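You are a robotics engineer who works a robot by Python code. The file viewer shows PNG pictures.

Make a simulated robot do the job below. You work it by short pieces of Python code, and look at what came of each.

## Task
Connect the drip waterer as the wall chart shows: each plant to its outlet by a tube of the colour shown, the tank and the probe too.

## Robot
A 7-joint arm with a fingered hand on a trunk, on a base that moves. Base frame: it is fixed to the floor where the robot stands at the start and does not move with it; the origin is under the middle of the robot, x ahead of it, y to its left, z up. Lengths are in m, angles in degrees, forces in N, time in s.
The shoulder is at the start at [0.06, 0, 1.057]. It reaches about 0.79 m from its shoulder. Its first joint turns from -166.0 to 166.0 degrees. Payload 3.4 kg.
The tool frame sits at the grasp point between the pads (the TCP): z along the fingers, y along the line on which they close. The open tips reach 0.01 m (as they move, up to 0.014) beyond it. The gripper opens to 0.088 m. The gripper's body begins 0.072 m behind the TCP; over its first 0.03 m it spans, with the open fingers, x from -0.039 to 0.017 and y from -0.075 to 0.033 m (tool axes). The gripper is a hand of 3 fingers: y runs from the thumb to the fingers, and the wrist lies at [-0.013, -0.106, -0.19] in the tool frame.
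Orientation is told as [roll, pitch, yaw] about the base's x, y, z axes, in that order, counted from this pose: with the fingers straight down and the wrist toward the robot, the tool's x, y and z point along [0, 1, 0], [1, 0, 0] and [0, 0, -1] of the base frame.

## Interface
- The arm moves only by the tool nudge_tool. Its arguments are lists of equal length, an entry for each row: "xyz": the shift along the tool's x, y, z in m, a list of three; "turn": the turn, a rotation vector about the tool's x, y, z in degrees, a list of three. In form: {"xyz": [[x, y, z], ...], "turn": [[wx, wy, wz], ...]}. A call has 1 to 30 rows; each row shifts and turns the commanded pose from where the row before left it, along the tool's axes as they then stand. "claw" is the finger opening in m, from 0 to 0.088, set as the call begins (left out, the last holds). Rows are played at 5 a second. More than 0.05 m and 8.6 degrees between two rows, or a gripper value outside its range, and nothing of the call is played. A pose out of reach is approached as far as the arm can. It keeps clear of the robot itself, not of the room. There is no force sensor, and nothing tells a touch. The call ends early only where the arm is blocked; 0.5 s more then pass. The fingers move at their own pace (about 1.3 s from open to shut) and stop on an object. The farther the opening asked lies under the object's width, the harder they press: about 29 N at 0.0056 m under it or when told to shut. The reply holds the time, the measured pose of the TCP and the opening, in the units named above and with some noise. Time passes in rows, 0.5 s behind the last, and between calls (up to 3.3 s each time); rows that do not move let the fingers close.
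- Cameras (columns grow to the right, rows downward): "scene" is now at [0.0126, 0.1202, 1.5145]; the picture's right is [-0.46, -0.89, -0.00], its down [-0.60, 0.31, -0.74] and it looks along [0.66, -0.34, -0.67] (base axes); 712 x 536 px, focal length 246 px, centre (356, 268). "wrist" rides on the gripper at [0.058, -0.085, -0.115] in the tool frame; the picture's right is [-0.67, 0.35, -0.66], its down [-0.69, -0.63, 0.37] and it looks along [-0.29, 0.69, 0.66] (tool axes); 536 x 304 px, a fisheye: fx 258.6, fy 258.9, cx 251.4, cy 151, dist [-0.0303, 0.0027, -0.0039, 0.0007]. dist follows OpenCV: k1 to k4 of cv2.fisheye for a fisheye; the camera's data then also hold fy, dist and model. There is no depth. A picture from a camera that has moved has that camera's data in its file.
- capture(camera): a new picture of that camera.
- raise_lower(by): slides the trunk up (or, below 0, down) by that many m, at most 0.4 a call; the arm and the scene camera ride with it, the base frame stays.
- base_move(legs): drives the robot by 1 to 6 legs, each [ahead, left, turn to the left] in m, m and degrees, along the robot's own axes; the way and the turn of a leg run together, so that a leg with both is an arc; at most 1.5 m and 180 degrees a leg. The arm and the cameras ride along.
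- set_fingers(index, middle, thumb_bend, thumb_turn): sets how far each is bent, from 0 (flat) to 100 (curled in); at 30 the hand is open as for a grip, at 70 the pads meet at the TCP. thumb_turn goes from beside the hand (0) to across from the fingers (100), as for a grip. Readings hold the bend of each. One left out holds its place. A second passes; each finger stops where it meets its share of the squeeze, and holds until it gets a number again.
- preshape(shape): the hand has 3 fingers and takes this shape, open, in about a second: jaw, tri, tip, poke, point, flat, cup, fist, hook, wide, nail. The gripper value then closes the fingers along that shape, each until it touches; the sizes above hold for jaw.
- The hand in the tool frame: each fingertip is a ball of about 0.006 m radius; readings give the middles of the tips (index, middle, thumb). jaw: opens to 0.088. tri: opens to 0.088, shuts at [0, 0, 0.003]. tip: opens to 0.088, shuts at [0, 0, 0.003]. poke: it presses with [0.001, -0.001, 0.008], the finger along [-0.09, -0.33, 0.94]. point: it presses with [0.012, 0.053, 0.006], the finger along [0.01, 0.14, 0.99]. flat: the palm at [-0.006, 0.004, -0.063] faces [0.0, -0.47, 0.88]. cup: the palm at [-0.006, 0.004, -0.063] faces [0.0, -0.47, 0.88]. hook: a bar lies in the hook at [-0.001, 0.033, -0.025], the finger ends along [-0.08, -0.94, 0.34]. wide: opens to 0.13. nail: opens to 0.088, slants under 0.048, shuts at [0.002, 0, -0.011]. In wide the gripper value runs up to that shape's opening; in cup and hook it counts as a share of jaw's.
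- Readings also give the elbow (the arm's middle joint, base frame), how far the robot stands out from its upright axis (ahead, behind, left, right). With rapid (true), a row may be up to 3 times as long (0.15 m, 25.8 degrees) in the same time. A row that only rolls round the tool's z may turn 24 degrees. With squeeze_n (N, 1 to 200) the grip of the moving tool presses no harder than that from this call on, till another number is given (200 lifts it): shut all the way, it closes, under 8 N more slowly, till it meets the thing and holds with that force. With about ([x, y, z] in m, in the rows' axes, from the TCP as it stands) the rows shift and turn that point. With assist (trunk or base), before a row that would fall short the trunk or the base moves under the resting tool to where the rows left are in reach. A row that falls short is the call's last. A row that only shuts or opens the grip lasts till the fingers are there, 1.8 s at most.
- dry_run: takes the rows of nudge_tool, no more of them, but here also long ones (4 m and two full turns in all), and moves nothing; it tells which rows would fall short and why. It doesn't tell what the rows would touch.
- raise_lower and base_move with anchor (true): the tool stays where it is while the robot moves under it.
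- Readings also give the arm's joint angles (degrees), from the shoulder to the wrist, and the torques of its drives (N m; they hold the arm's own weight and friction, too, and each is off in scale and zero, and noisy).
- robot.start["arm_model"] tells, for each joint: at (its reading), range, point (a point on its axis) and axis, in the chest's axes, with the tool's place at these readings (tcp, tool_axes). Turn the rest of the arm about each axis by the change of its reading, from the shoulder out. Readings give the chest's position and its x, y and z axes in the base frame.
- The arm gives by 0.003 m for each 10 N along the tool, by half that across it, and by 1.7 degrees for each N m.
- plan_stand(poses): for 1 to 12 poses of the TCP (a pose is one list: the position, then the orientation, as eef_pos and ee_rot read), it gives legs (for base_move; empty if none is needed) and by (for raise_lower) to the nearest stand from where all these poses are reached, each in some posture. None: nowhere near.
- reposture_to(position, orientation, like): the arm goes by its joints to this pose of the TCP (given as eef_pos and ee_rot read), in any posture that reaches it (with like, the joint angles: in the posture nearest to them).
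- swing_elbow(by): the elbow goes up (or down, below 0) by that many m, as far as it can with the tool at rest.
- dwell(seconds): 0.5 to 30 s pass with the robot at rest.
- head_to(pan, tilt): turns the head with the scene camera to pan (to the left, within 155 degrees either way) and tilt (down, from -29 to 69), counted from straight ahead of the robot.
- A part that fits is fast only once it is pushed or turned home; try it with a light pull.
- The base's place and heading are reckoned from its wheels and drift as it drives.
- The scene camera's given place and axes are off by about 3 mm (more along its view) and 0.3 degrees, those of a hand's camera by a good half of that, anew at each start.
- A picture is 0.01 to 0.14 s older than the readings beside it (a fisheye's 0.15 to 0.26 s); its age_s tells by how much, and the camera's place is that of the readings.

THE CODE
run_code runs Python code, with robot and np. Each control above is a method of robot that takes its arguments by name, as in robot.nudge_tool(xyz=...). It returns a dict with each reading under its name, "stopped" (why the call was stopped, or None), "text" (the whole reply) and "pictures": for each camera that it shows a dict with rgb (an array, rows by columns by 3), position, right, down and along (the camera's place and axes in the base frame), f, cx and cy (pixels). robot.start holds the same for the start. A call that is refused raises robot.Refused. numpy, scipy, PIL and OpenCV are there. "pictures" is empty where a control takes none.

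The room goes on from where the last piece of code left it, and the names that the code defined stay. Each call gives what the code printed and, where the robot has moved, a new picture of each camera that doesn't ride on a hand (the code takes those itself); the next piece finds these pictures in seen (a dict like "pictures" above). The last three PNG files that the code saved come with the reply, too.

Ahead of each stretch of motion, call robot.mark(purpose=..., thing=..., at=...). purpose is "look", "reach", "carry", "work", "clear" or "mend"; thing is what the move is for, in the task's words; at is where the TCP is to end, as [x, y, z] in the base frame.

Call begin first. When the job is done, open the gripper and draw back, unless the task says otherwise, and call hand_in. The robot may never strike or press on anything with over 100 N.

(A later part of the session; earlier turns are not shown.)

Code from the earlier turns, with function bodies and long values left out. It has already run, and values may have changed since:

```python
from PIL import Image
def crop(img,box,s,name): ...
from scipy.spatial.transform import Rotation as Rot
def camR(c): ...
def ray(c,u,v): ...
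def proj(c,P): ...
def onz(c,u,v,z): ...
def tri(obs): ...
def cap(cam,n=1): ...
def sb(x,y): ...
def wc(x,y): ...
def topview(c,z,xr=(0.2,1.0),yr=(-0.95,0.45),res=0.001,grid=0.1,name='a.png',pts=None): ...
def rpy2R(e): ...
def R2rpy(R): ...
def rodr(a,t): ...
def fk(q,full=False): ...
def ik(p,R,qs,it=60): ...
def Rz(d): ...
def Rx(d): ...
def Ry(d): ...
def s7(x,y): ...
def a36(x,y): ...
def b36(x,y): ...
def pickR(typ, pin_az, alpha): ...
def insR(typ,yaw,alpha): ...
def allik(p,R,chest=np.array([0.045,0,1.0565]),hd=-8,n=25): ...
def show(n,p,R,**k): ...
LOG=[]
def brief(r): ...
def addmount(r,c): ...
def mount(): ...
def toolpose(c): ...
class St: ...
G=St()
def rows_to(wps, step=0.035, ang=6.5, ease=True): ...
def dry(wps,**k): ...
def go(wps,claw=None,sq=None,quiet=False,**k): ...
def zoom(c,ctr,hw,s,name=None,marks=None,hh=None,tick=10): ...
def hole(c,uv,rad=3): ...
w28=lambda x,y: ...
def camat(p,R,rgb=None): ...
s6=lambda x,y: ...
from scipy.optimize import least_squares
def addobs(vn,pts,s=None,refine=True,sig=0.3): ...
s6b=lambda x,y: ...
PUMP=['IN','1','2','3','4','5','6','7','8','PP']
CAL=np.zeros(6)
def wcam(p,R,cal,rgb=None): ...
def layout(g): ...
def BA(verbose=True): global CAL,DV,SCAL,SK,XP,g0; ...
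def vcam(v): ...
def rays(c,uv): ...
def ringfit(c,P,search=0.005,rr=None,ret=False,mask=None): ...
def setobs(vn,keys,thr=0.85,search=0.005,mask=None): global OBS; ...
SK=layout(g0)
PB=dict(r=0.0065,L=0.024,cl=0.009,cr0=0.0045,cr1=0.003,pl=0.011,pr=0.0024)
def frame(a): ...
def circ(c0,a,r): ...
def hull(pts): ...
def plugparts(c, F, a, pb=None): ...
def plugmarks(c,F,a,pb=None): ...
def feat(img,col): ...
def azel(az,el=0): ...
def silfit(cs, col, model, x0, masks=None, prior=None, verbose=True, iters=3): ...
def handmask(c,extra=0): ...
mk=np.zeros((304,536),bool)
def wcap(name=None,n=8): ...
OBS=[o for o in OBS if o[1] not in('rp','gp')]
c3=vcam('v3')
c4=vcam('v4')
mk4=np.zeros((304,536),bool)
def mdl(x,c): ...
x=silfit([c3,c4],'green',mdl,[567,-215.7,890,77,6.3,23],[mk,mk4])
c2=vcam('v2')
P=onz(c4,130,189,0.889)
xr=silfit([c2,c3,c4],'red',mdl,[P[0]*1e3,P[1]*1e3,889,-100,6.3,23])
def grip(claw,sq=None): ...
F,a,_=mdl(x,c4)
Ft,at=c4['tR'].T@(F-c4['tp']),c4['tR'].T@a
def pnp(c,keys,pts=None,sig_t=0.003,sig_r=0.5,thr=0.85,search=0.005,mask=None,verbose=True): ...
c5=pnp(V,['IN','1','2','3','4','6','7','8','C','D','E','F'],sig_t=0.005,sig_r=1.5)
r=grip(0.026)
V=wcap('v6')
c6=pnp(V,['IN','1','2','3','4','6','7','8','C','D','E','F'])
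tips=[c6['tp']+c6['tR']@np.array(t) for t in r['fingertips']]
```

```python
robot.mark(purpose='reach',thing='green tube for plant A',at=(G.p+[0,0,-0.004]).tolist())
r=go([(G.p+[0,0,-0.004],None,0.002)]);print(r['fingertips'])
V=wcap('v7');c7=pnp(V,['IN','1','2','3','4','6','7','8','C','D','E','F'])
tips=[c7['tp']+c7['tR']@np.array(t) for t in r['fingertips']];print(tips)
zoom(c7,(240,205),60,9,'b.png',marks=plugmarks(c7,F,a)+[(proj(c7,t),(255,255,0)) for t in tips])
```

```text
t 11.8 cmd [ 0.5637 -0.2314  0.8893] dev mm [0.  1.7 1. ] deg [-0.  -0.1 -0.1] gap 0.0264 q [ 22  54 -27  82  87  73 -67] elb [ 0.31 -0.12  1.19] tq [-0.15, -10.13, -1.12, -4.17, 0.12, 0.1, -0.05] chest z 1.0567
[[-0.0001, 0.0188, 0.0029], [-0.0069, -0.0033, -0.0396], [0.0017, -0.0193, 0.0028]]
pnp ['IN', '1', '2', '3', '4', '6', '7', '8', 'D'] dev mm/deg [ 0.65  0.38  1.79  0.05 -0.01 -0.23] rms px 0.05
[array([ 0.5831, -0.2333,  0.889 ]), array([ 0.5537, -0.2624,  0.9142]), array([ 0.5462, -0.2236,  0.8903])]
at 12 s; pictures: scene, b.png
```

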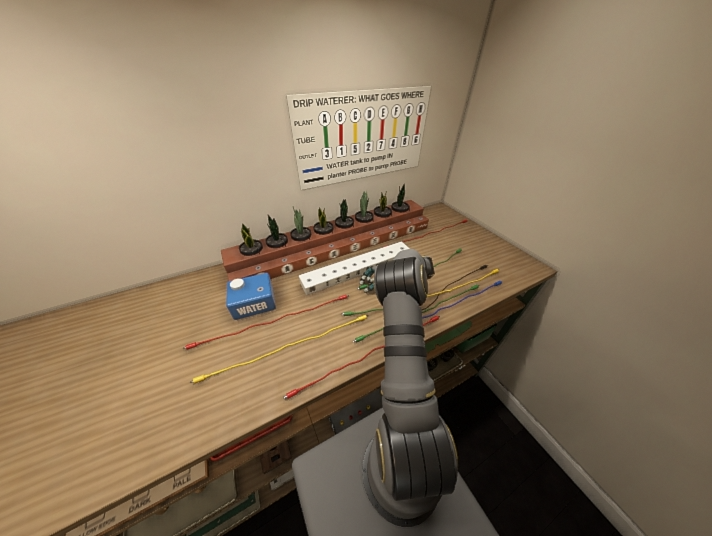

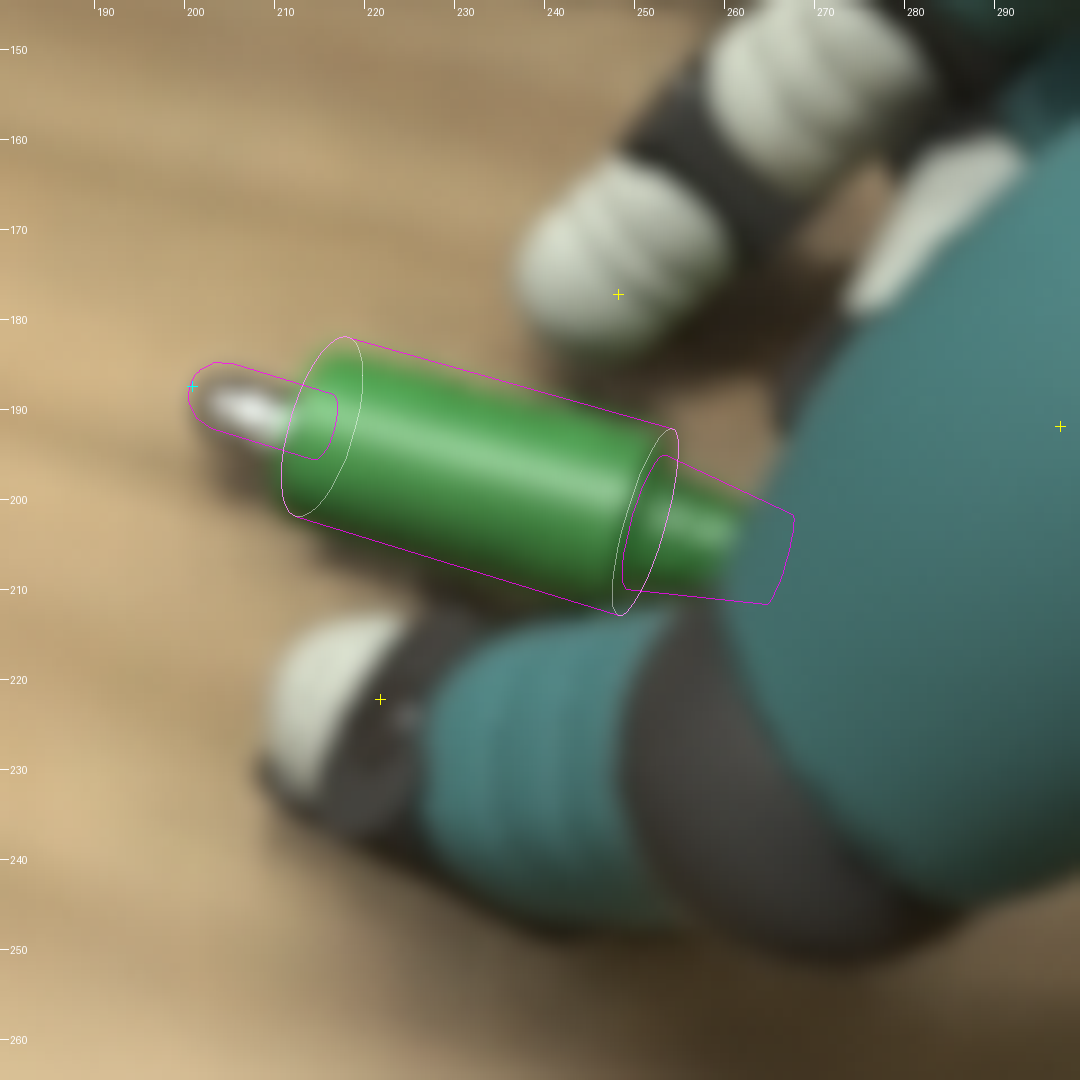

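```python
r=grip(0.0,6)
V=wcap('v8');c8=pnp(V,['IN','1','2','3','4','6','7','8','C','D','E','F'])
tips=[c8['tp']+c8['tR']@np.array(t) for t in r['fingertips']];print(tips)
zoom(c8,(240,205),60,9,'b.png',marks=plugmarks(c8,F,a)+[(proj(c8,t),(255,255,0)) for t in tips])
```

```text
t 12.9 gap 0.0052 tips [[0.0002, 0.0115, 0.0041], [-0.0069, -0.0033, -0.0396], [0.001, -0.0108, 0.0032]] bend [63.0, 93.0, 67.0, 100.0] dev [0.3 0.9 0.5] tq [0.07, -9.59, -1.81, -3.0, -0.49, -0.08, -0.09]
pnp ['IN', '1', '2', '3', '4', '6', '7', '8'] dev mm/deg [ 0.89  0.16  1.03  0.06 -0.04 -0.23] rms px 0.02
[array([ 0.5764, -0.2309,  0.8876]), array([ 0.5539, -0.2626,  0.9134]), array([ 0.5547, -0.226 ,  0.8888])]
at 13 s; pictures: scene, b.png
```

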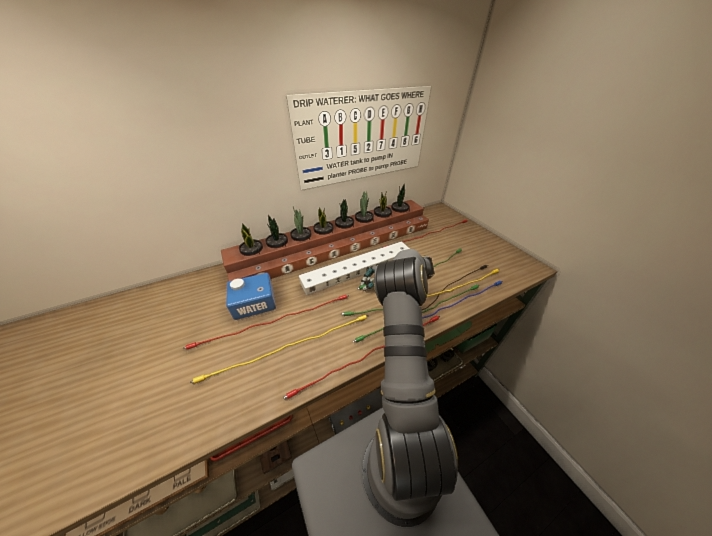

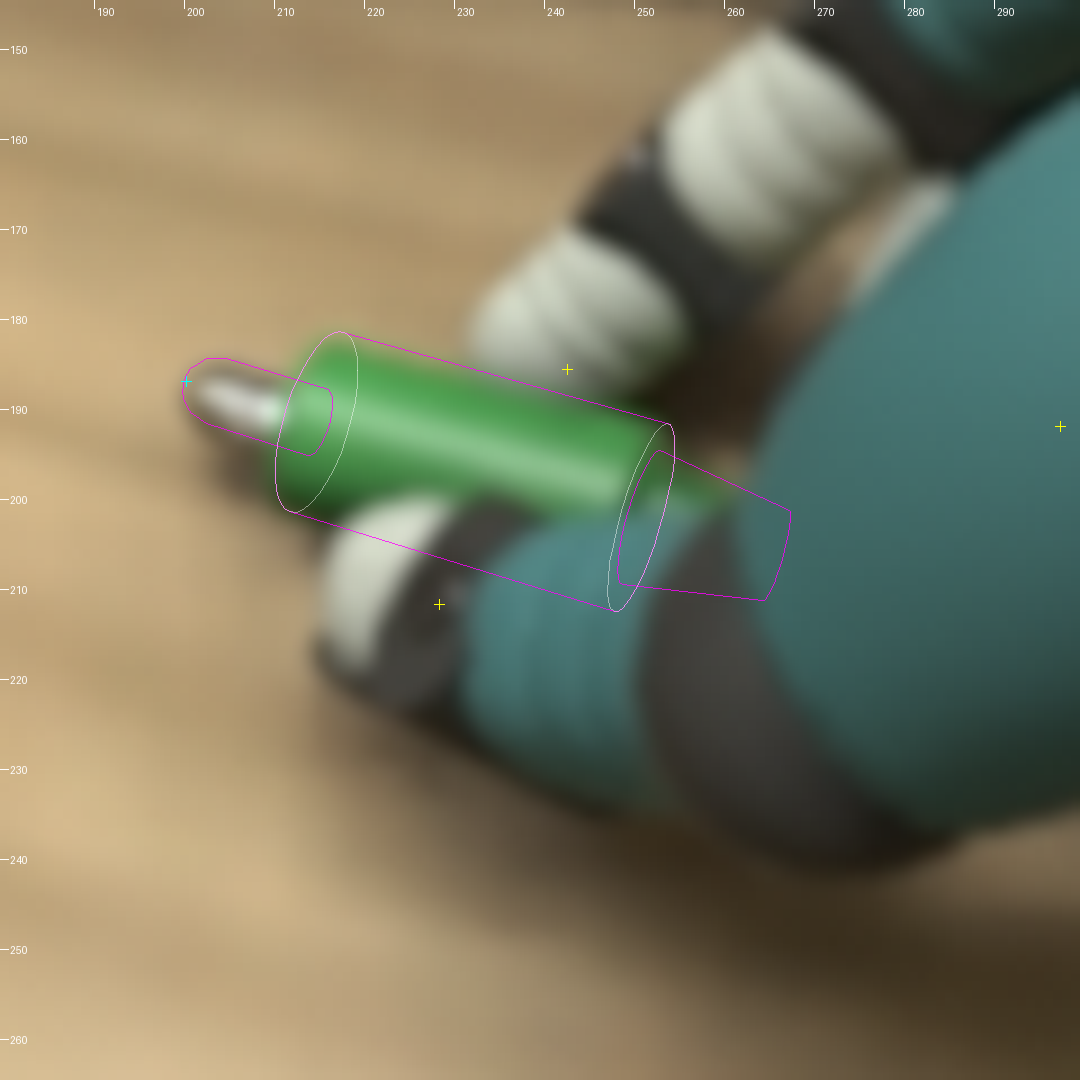

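```python
robot.mark(purpose='carry',thing='green tube to outlet 3',at=(SK['3']+[0,0,0.04]).tolist())
Ft,at=c8['tR'].T@(F-c8['tp']),c8['tR'].T@a
r=go([(G.p+[0,0,0.04],None,0.008)]);print(r['fingertips'])
V=wcap('v9')
tips=[G.p+G.R@np.array(t) for t in r['fingertips']]
zoom(V,(240,205),60,9,'b.png',marks=plugmarks(V,G.p+G.R@Ft,G.R@at)+[(proj(V,t),(255,255,0)) for t in tips])
crop(V['rgb'],(0,0,536,304),2.5,'c.png')
```

```text
t 14.5 cmd [ 0.5637 -0.2314  0.9293] dev mm [ 2.  -0.1 -1.8] deg [ 0.1 -0.  -0.2] gap 0.007 q [ 21  49 -28  82  84  74 -63] elb [ 0.3  -0.11  1.2 ] tq [0.09, -12.21, -1.84, -4.77, 0.64, 0.26, 0.07] chest z 1.0566
[[0.001, 0.0105, 0.0036], [-0.0069, -0.003, -0.0458], [-0.0005, -0.0118, 0.0026]]
at 15 s; pictures: scene, b.png, c.png
```

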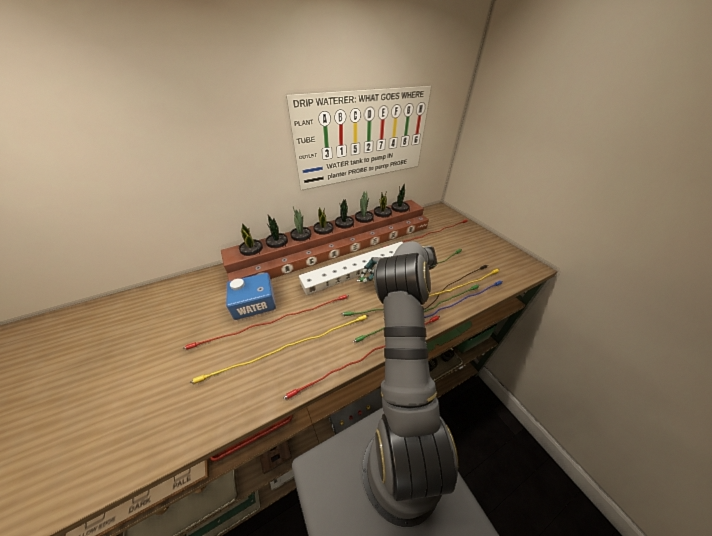

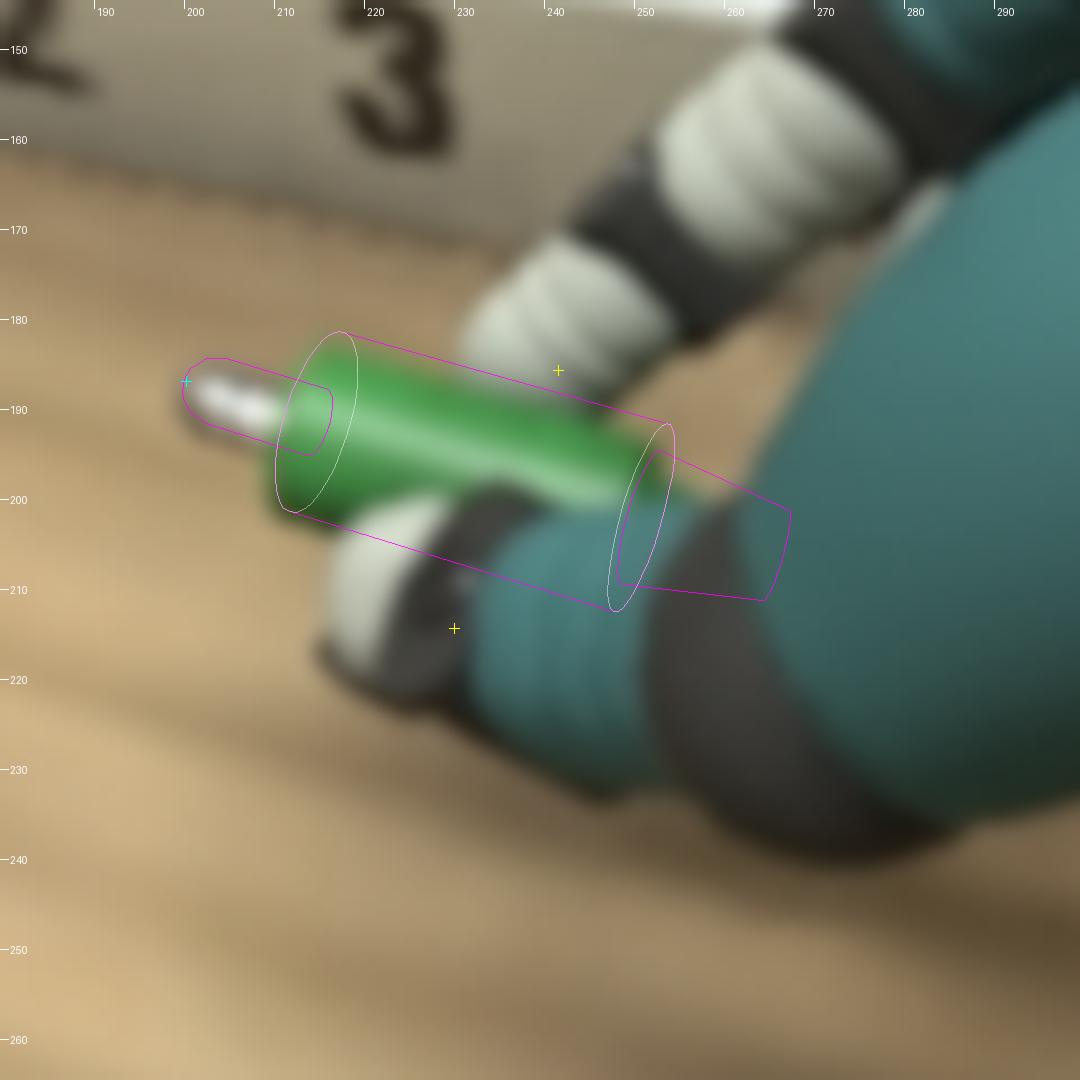

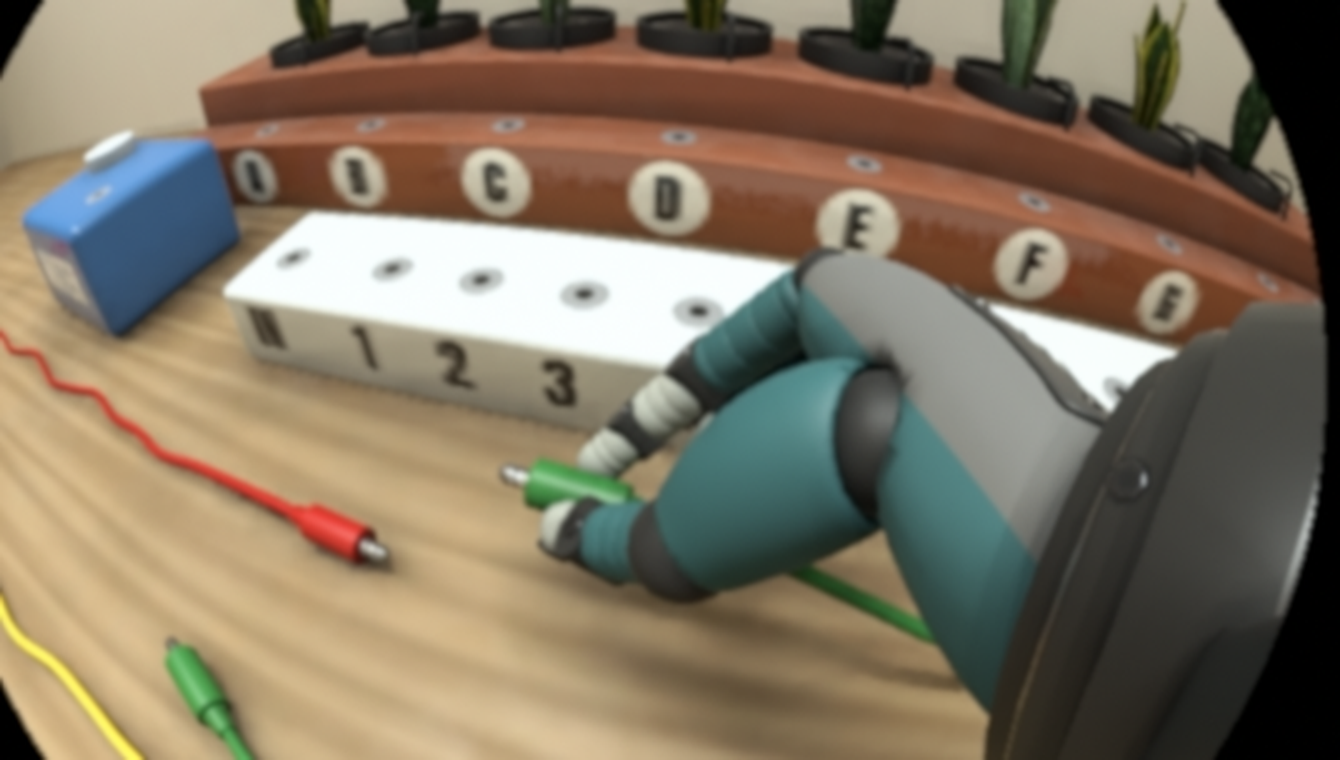

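```python
def slerp(Ra,Rb,s): return Ra@Rot.from_rotvec(Rot.from_matrix(Ra.T@Rb).as_rotvec()*s).as_matrix()
def alignR(R,at):
    # smallest turn that makes the pin point straight down
    v=R@at;ax=np.cross(v,[0,0,-1.]);s=np.linalg.norm(ax)
    return R if s<1e-9 else rodr(ax/s,np.arctan2(s,-v[2]))@R
def bez(P,n):
    P=[np.array(p,float) for p in P];out=[]
    for k in range(1,n+1):
        s=k/n;Q=P
        while len(Q)>1:Q=[(1-s)*Q[i]+s*Q[i+1] for i in range(len(Q)-1)]
        out.append(Q[0])
    return out
def curve(ctrl,R1,s0=0.0,s1=1.0,step=0.035,ang=7.0,Rmid=None):
    # flowing path through Bezier control points; the turn runs between shares s0 and s1
    P=[G.p]+list(ctrl);dense=[G.p]+bez(P,200);ss=np.arange(201)/200
    def Rat(s):
        t=np.clip((s-s0)/(s1-s0),0,1)
        if Rmid is None:return slerp(G.R,R1,t)
        return slerp(G.R,Rmid,2*t) if t<.5 else slerp(Rmid,R1,2*t-1)
    Rs=[Rat(s) for s in ss]
    cost=np.r_[0,np.cumsum([max(np.linalg.norm(dense[i+1]-dense[i])/step,Rot.from_matrix(Rs[i].T@Rs[i+1]).magnitude()*57.3/ang) for i in range(200)])]
    n=int(np.ceil(cost[-1]))+1;out=[]
    tt=np.r_[0.5,np.ones(n-2),0.5].cumsum() if n>2 else np.arange(1,n+1.);tt=tt/tt[-1]*cost[-1]
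    for t in tt:
        s=np.interp(t,cost,ss);p=np.array([np.interp(s,ss,np.array(dense)[:,j]) for j in range(3)]);out.append((p,Rat(s),0.049))
    return out
tipT=Ft+at*PB['pl']
Ri=alignR(insR('P',25,45),at);pi_=SK['3']+[0,0,0.015]-Ri@tipT
wps=curve([G.p+[0.01,0,0.06],pi_+[-0.01,0,0.035],pi_],Ri,0,0.9)
d=dry(wps,ang=8.5)
if d['text'].startswith('every'):
    r=go(wps,ang=8.5);print(r['fingertips'])
    V=wcap('v10');tips=[G.p+G.R@np.array(t) for t in r['fingertips']]
    zoom(V,(215,195),60,9,'b.png',marks=plugmarks(V,G.p+G.R@Ft,G.R@at)+[(proj(V,t),(255,255,0)) for t in tips]+[(proj(V,SK['3']),(255,0,0))])
    crop(V['rgb'],(0,0,536,304),2.5,'c.png')
```

```text
15 rows: every row is in reach
fingertips at the last pose, as now bent (base frame): [[0.666, -0.209, 0.96], [0.641, -0.189, 1.001], [0.646, -0.219, 0.961]]
t 19.0 cmd [ 0.6549 -0.2116  0.9639] dev mm [-0.2 -1.5 -1. ] deg [-0.   0.1 -0.1] gap 0.0002 q [  -8   31  -28  100  113   13 -164] elb [ 0.28 -0.    1.26] tq [0.39, -9.43, -1.23, -6.01, 0.11, 0.13, 0.06] chest z 1.0571
[[0.0021, 0.0031, 0.0034], [-0.0075, -0.0015, -0.0493], [-0.0003, -0.0058, 0.0029]]
at 19 s; pictures: scene, b.png, c.png
```

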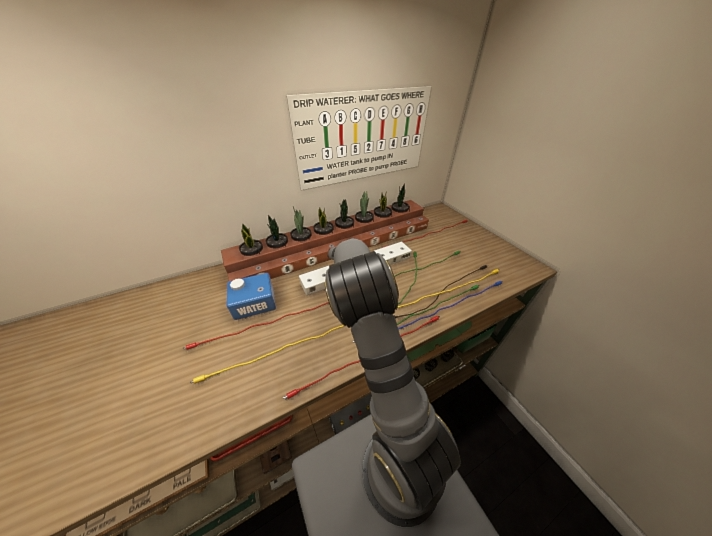

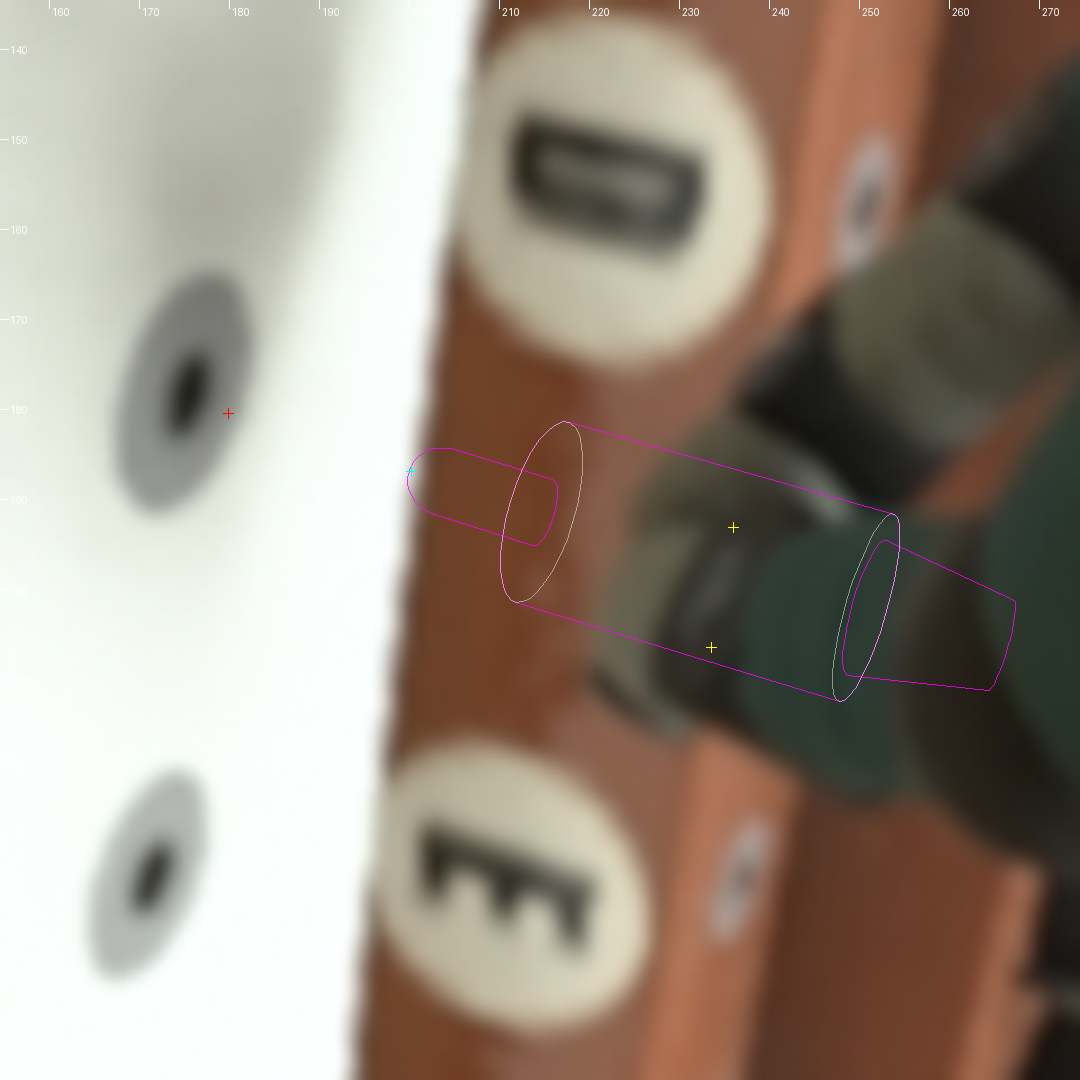

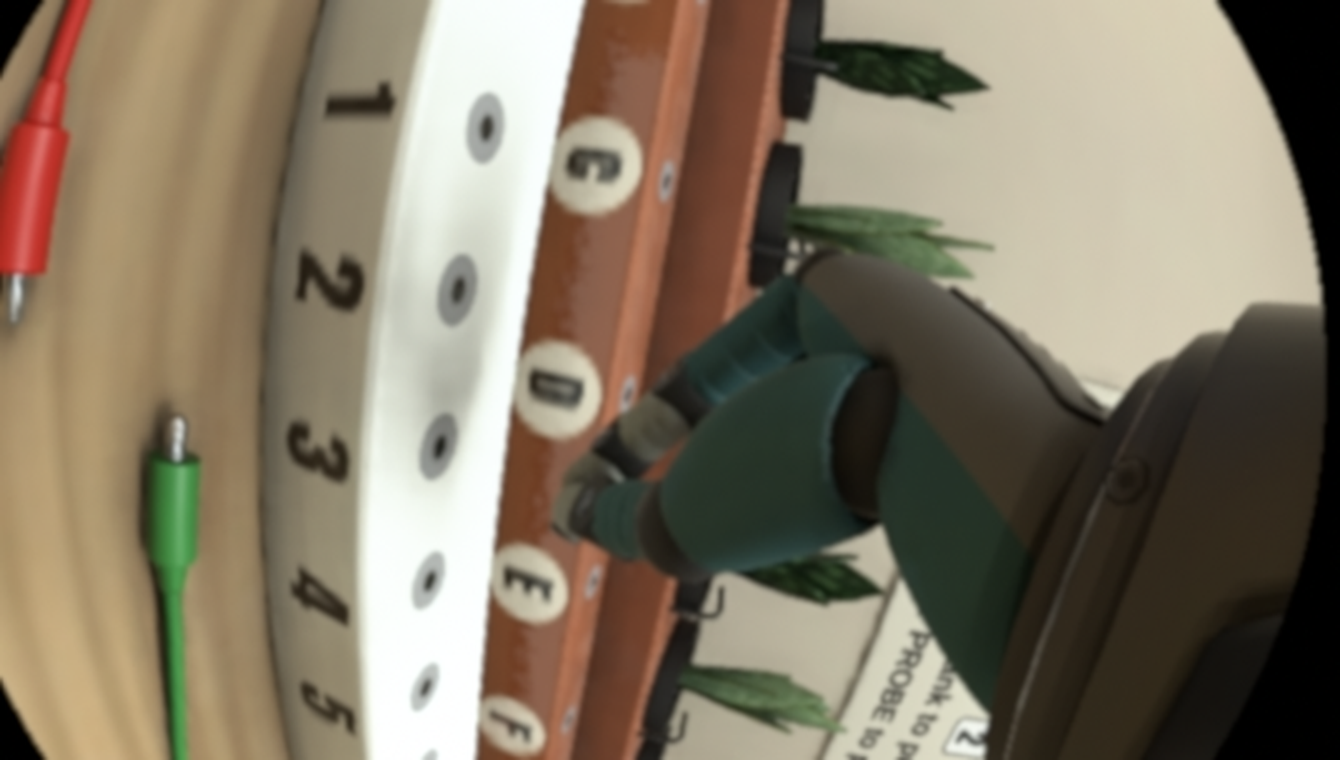

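```python
setobs('v10',['1','2','3','4','5'],0.85,search=0.01);setobs('v10',['C','D','E','F'],0.6,search=0.015)
setobs('v9',['IN','1','2','3','4'],0.9);setobs('v9',['C','D','E','F'],0.7)
BA()
c=vcam('v10');ZP=0.8893
P=onz(c,70.5,186,ZP)
def mdl(x,c):
    pb=dict(PB);pb['r']=x[3]*1e-3;pb['L']=x[4]*1e-3;return np.array([x[0]*1e-3,x[1]*1e-3,ZP]),azel(x[2]),pb
x=silfit([c],'green',mdl,[P[0]*1e3,P[1]*1e3,80,6.3,23])
zoom(c,(70,200),44,11,'a.png',marks=plugmarks(c,*mdl(x,c)))
print('pump front',onz(c,105,205,0.883),onz(c,143,205,0.9235))
S=cap('scene',4);topview(S,ZP,xr=(0.2,0.9),yr=(-0.95,0.4),name='b.png');
zoom(c,(245,195),44,11,'c.png')
```

```text
v10 {'1': (np.float64(0.98), [-6.0, 0.9]), '2': (np.float64(0.96), [-5.7, 2.1]), '3': (np.float64(0.89), [-5.2, 4.2]), '4': (np.float64(0.99), [-5.1, 4.9]), '5': (np.float64(0.99), [-5.0, 6.3])}
v10 {'C': (np.float64(0.78), [-8.6, 1.5]), 'D': (np.float64(0.51), [-9.8, 5.0]), 'E': (np.float64(0.79), [-9.7, 7.7]), 'F': None}
v9 {'IN': (np.float64(0.99), [0.5, 2.1]), '1': (np.float64(0.99), [0.7, 1.4]), '2': (np.float64(0.99), [0.9, 0.9]), '3': (np.float64(0.99), [1.0, 0.5]), '4': (np.float64(0.44), [1.0, -0.2])}
v9 {'C': (np.float64(0.75), [2.8, 2.0]), 'D': (np.float64(0.74), [1.6, 0.5]), 'E': (np.float64(0.81), [2.6, -0.4]), 'F': (np.float64(0.8), [3.9, -2.3])}
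cal mm [-2.8 -0.3  0.7] +- [0.7 1.5 1. ] deg [-0.05 -0.   -0.29] scene [-0.1 -1.1  0. ] [ 0.06  0.1  -0.05]
g [ 0.662  -0.1323  0.9221 -0.1321  0.0399  0.0548  0.0524  0.8188  0.0454  0.9318 -0.1289  0.094   0.0682  0.687   0.0766  0.9564] 
sd mm [1.9 0.7 0.9 2.6 0.1 0.3 1.6 2.6 1.2 1.  2.9 0.4 2.6 2.3 1.6 1.2]
s1 rms 0.1 max 0.32 dv [ 0.1 -0.   0.1] [-0.02  0.   -0.01]
v10 rms 0.31 max 1.08 dv [ 0.  -0.1  0.2] [ 0.    0.04 -0.  ]
v2 rms 0.1 max 0.19 dv [-2.8 -0.7  0.7] [-0.41  0.08  0.34]
v3 rms 0.09 max 0.3 dv [-0.2  0.3 -0.4] [-0.01 -0.05  0.1 ]
v4 rms 0.08 max 0.29 dv [0.5 0.2 0.3] [ 0.04 -0.04 -0.2 ]
v9 rms 0.11 max 0.32 dv [ 0.6  0.2 -1.1] [ 0.04 -0.01 -0.11]
w rms 0.07 max 0.16 dv [-0.  -0.1 -0. ] [ 0.01  0.01 -0.01]
fit [ 592.24 -204.22   73.77    5.97   21.1 ] rms 0.75
pump front [ 0.622  -0.2323  0.883 ] [ 0.6171 -0.214   0.9235]
at 19 s; pictures: a.png, b.png, c.png
```

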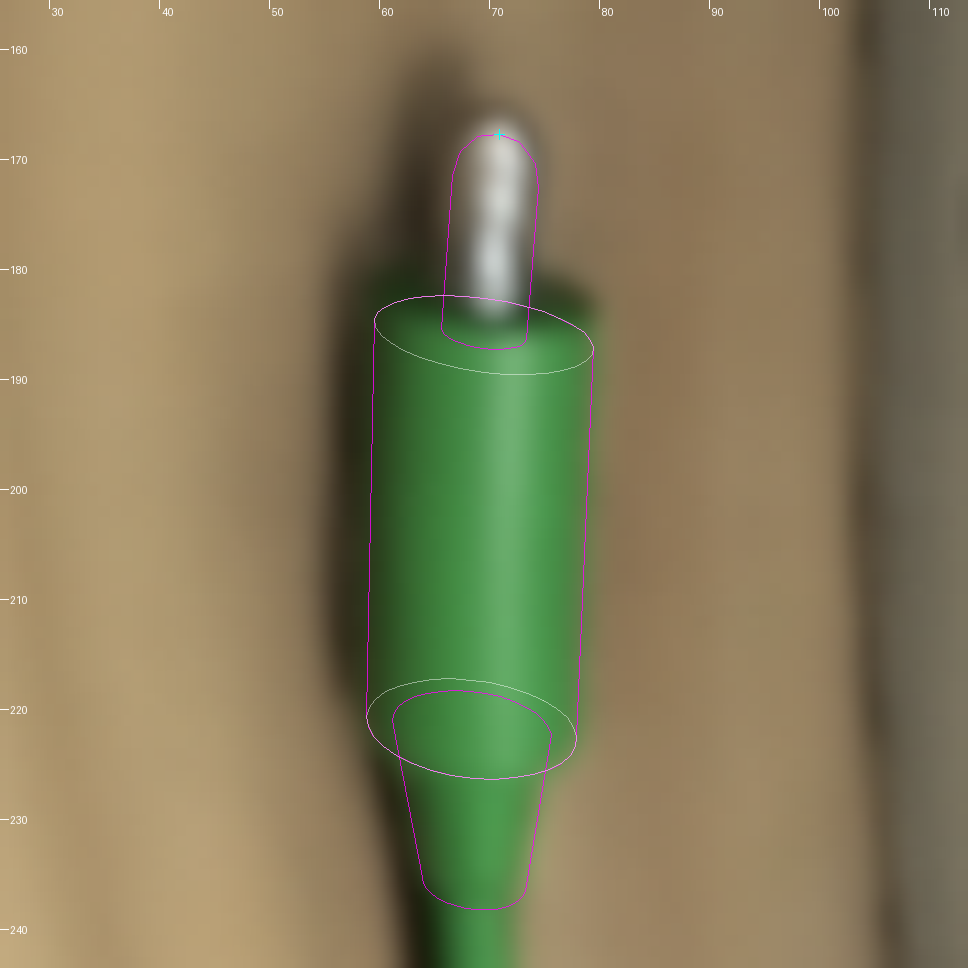

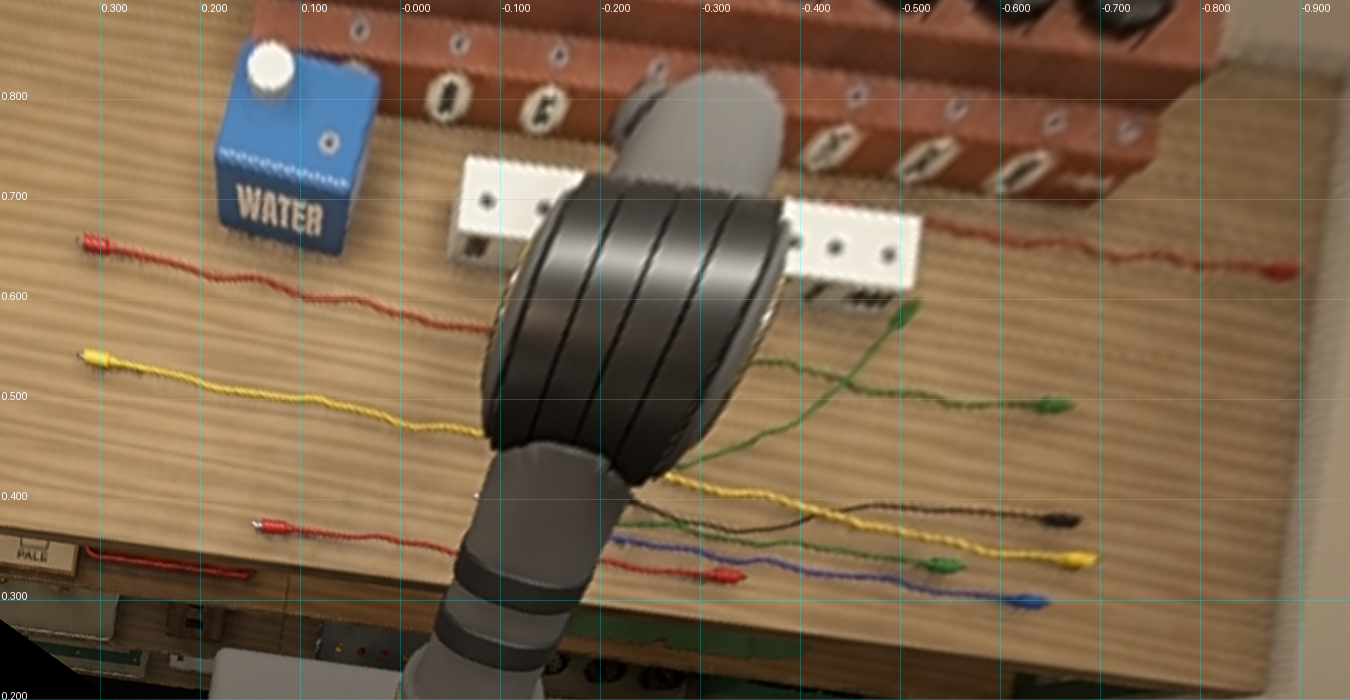

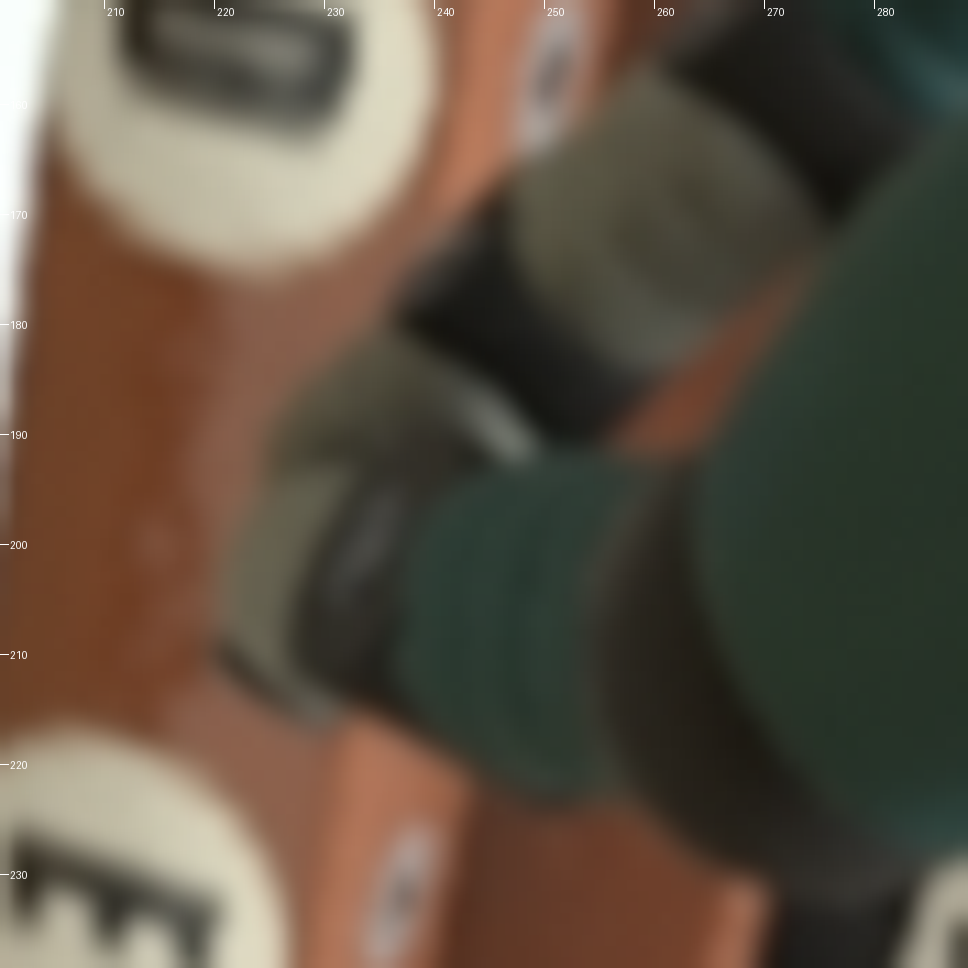

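```python
PB.update(r=0.0061,L=0.023,pl=0.010,pr=0.0022);ZP=0.8882
def silfit(cs,col,model,x0,masks=None,prior=None,verbose=True,iters=3,m0=8):
    from scipy.special import erf
    x=np.array(x0,float)
    for it in range(iters):
        data=[]
        for i,c in enumerate(cs):
            F,a,pb=model(x,c);b,co,pin=plugparts(c,F,a,pb);e=np.vstack([b[0],co[0]]);m=m0 if it==0 else 4
            u0,v0=np.maximum(np.floor(e.min(0)).astype(int)-m,0);u1,v1=np.minimum(np.ceil(e.max(0)).astype(int)+m,[c['rgb'].shape[1]-1,c['rgb'].shape[0]-1])
            uu,vv=np.meshgrid(np.arange(u0,u1+1),np.arange(v0,v1+1));U=np.stack([uu.ravel(),vv.ravel(),np.ones(uu.size)],1)
            ok=(U@b[1].T).max(1)<m
            if (c['position']-F)@a>0 : ok&=(U@pin[1].T).max(1)>1.5
            if masks and masks[i] is not None: ok&=~masks[i][vv.ravel(),uu.ravel()]
            data.append((U[ok],feat(c['rgb'],col)[vv.ravel(),uu.ravel()][ok]))
        def f(x):
            res=[]
            for c,(U,y) in zip(cs,data):
                F,a,pb=model(x,c);b,co,_=plugparts(c,F,a,pb);sd=np.minimum((U@b[1].T).max(1),(U@co[1].T).max(1))
                m_=0.5-0.5*erf(sd/((2.5 if it==0 else 1.2)*1.414));A=np.stack([m_,1-m_],1);k=np.linalg.lstsq(A,y,rcond=None)[0]
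                if k[0]<k[1]:k=np.array([y.mean()]*2)
                res.append((A@k-y)/(np.percentile(y,90)-np.percentile(y,10))/0.15)
            if prior is not None:res.append(prior(x))
            return np.concatenate(res)
        s=least_squares(f,x,loss='soft_l1',x_scale=1.0,jac='3-point',max_nfev=25);x=s.x
    if verbose:print('fit',x.round(2),'rms',np.sqrt(np.mean(s.fun**2)).round(2))
    return x
def mtab(x,c): return np.array([x[0]*1e-3,x[1]*1e-3,ZP]),azel(x[2]),PB
def m3(x,c): return x[:3]*1e-3,azel(x[3]),PB
cs=[vcam(v) for v in('v3','v4','v9','v10')]
xr=silfit(cs,'red',m3,[561,-157,888,-102])
for c in cs: silfit([c],'red',mtab,[xr[0],xr[1],xr[3]])
F,a,_=m3(xr,None)
ims=[zoom(c,proj(c,F-a*0.008),30,7,marks=plugmarks(c,F,a)) for c in cs]
def tile(ims,name,cols=None):
    cols=cols or len(ims);w=max(i.width for i in ims);h=max(i.height for i in ims);I=Image.new('RGB',(w*cols,h*((len(ims)+cols-1)//cols)))
    for k,i in enumerate(ims):I.paste(i,((k%cols)*w,(k//cols)*h))
    I.save(name)
tile(ims,'a.png',2)
robot.mark(purpose='reach',thing='red tube for plant B',at=(F-a*0.013).tolist())
r=robot.preshape(shape='nail');G.r=r;brief(r);print(r['fingertips'])
```

```text
fit [ 559.54 -156.64  890.37 -101.88] rms 0.84
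fit [ 561.19 -154.5  -101.6 ] rms 0.57
fit [ 561.17 -155.   -101.86] rms 0.61
fit [ 560.91 -155.2  -101.95] rms 0.57
fit [ 560.15 -156.84 -101.8 ] rms 1.1
t 19.9 stop None pos [0.6547, -0.2133, 0.9628] rot [-44.9, -0.5, 24.9] gap 0.0786 bend [33.0, 94.0, 34.0, 98.0] q [-8.4, 31.1, -27.5, 99.8, 113.4, 13.5, -163.9] elbow [0.275, -0.0041, 1.2647] base [0.0613, 0.0203, -8.0]
[[0.0, 0.047, 0.0024], [-0.0065, -0.0039, -0.042], [0.0002, -0.0475, 0.0015]]
at 20 s; pictures: scene, a.png
```

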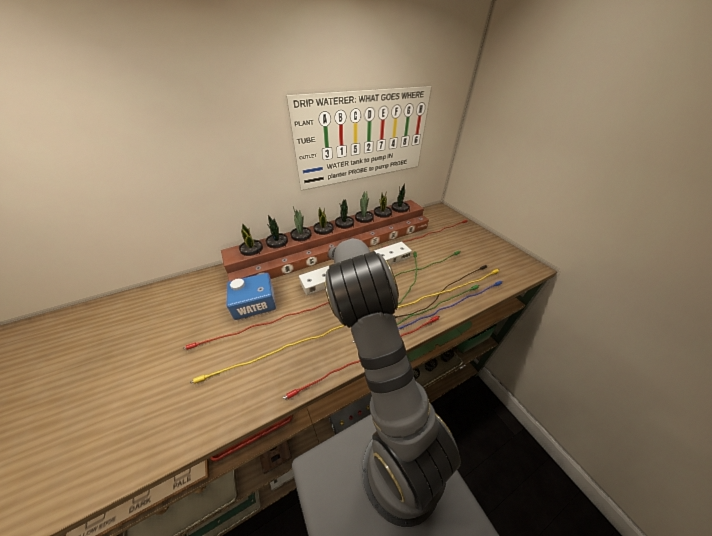

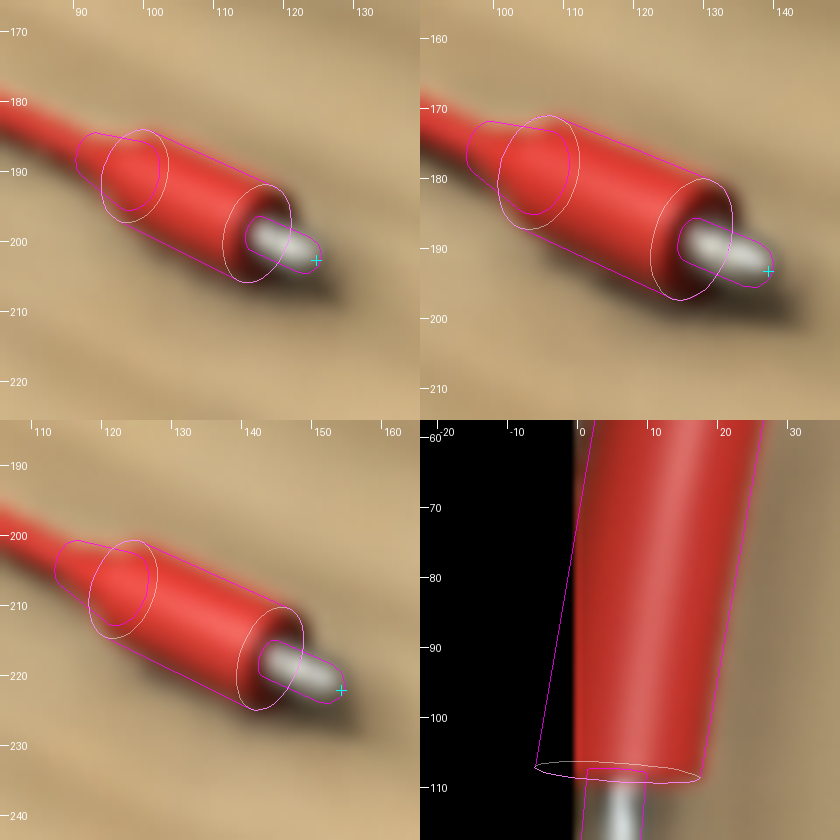

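```python
ZP=0.8893;F=np.array([0.5603,-0.156,ZP]);a=azel(-101.8)
Rp=pickR('N',-101.8,60)
gp=F-a*0.013;hv=gp+Rp[:,2]*0.005+[0,0,0.028]
wps=curve([G.p+[-0.05,0.02,0.005],hv+[0,0,0.03],hv],Rp,0,0.9)
d=dry(wps,ang=8.5)
if d['text'].startswith('every'):
    r=go(wps,ang=8.5,claw=0.026);print(r['fingertips'],r['bend'])
    V=wcap('v11');tips=[G.p+G.R@np.array(t) for t in r['fingertips']]
    zoom(V,(235,200),60,9,'b.png',marks=plugmarks(V,F,a)+[(proj(V,t),(255,255,0)) for t in tips])
    crop(V['rgb'],(0,0,536,304),2.5,'c.png')
```

```text
7 rows: every row is in reach
fingertips at the last pose, as now bent (base frame): [[0.61, -0.157, 0.911], [0.563, -0.132, 0.951], [0.515, -0.137, 0.911]]
t 21.9 cmd [ 0.5624 -0.1457  0.913 ] dev mm [ 1.8  0.4 -2. ] deg [ 0.1 -0.  -0.1] gap 0.026 q [ -42   30  -48  116  132  -10 -136] elb [0.25 0.07 1.27] tq [0.42, -7.12, -2.2, -4.46, -0.09, 0.01, 0.06] chest z 1.0579
[[0.002, 0.0181, -0.0108], [-0.0067, -0.0034, -0.0402], [0.0008, -0.0202, -0.0114]] [70.0, 93.0, 50.0, 100.0]
at 22 s; pictures: scene, b.png, c.png
```

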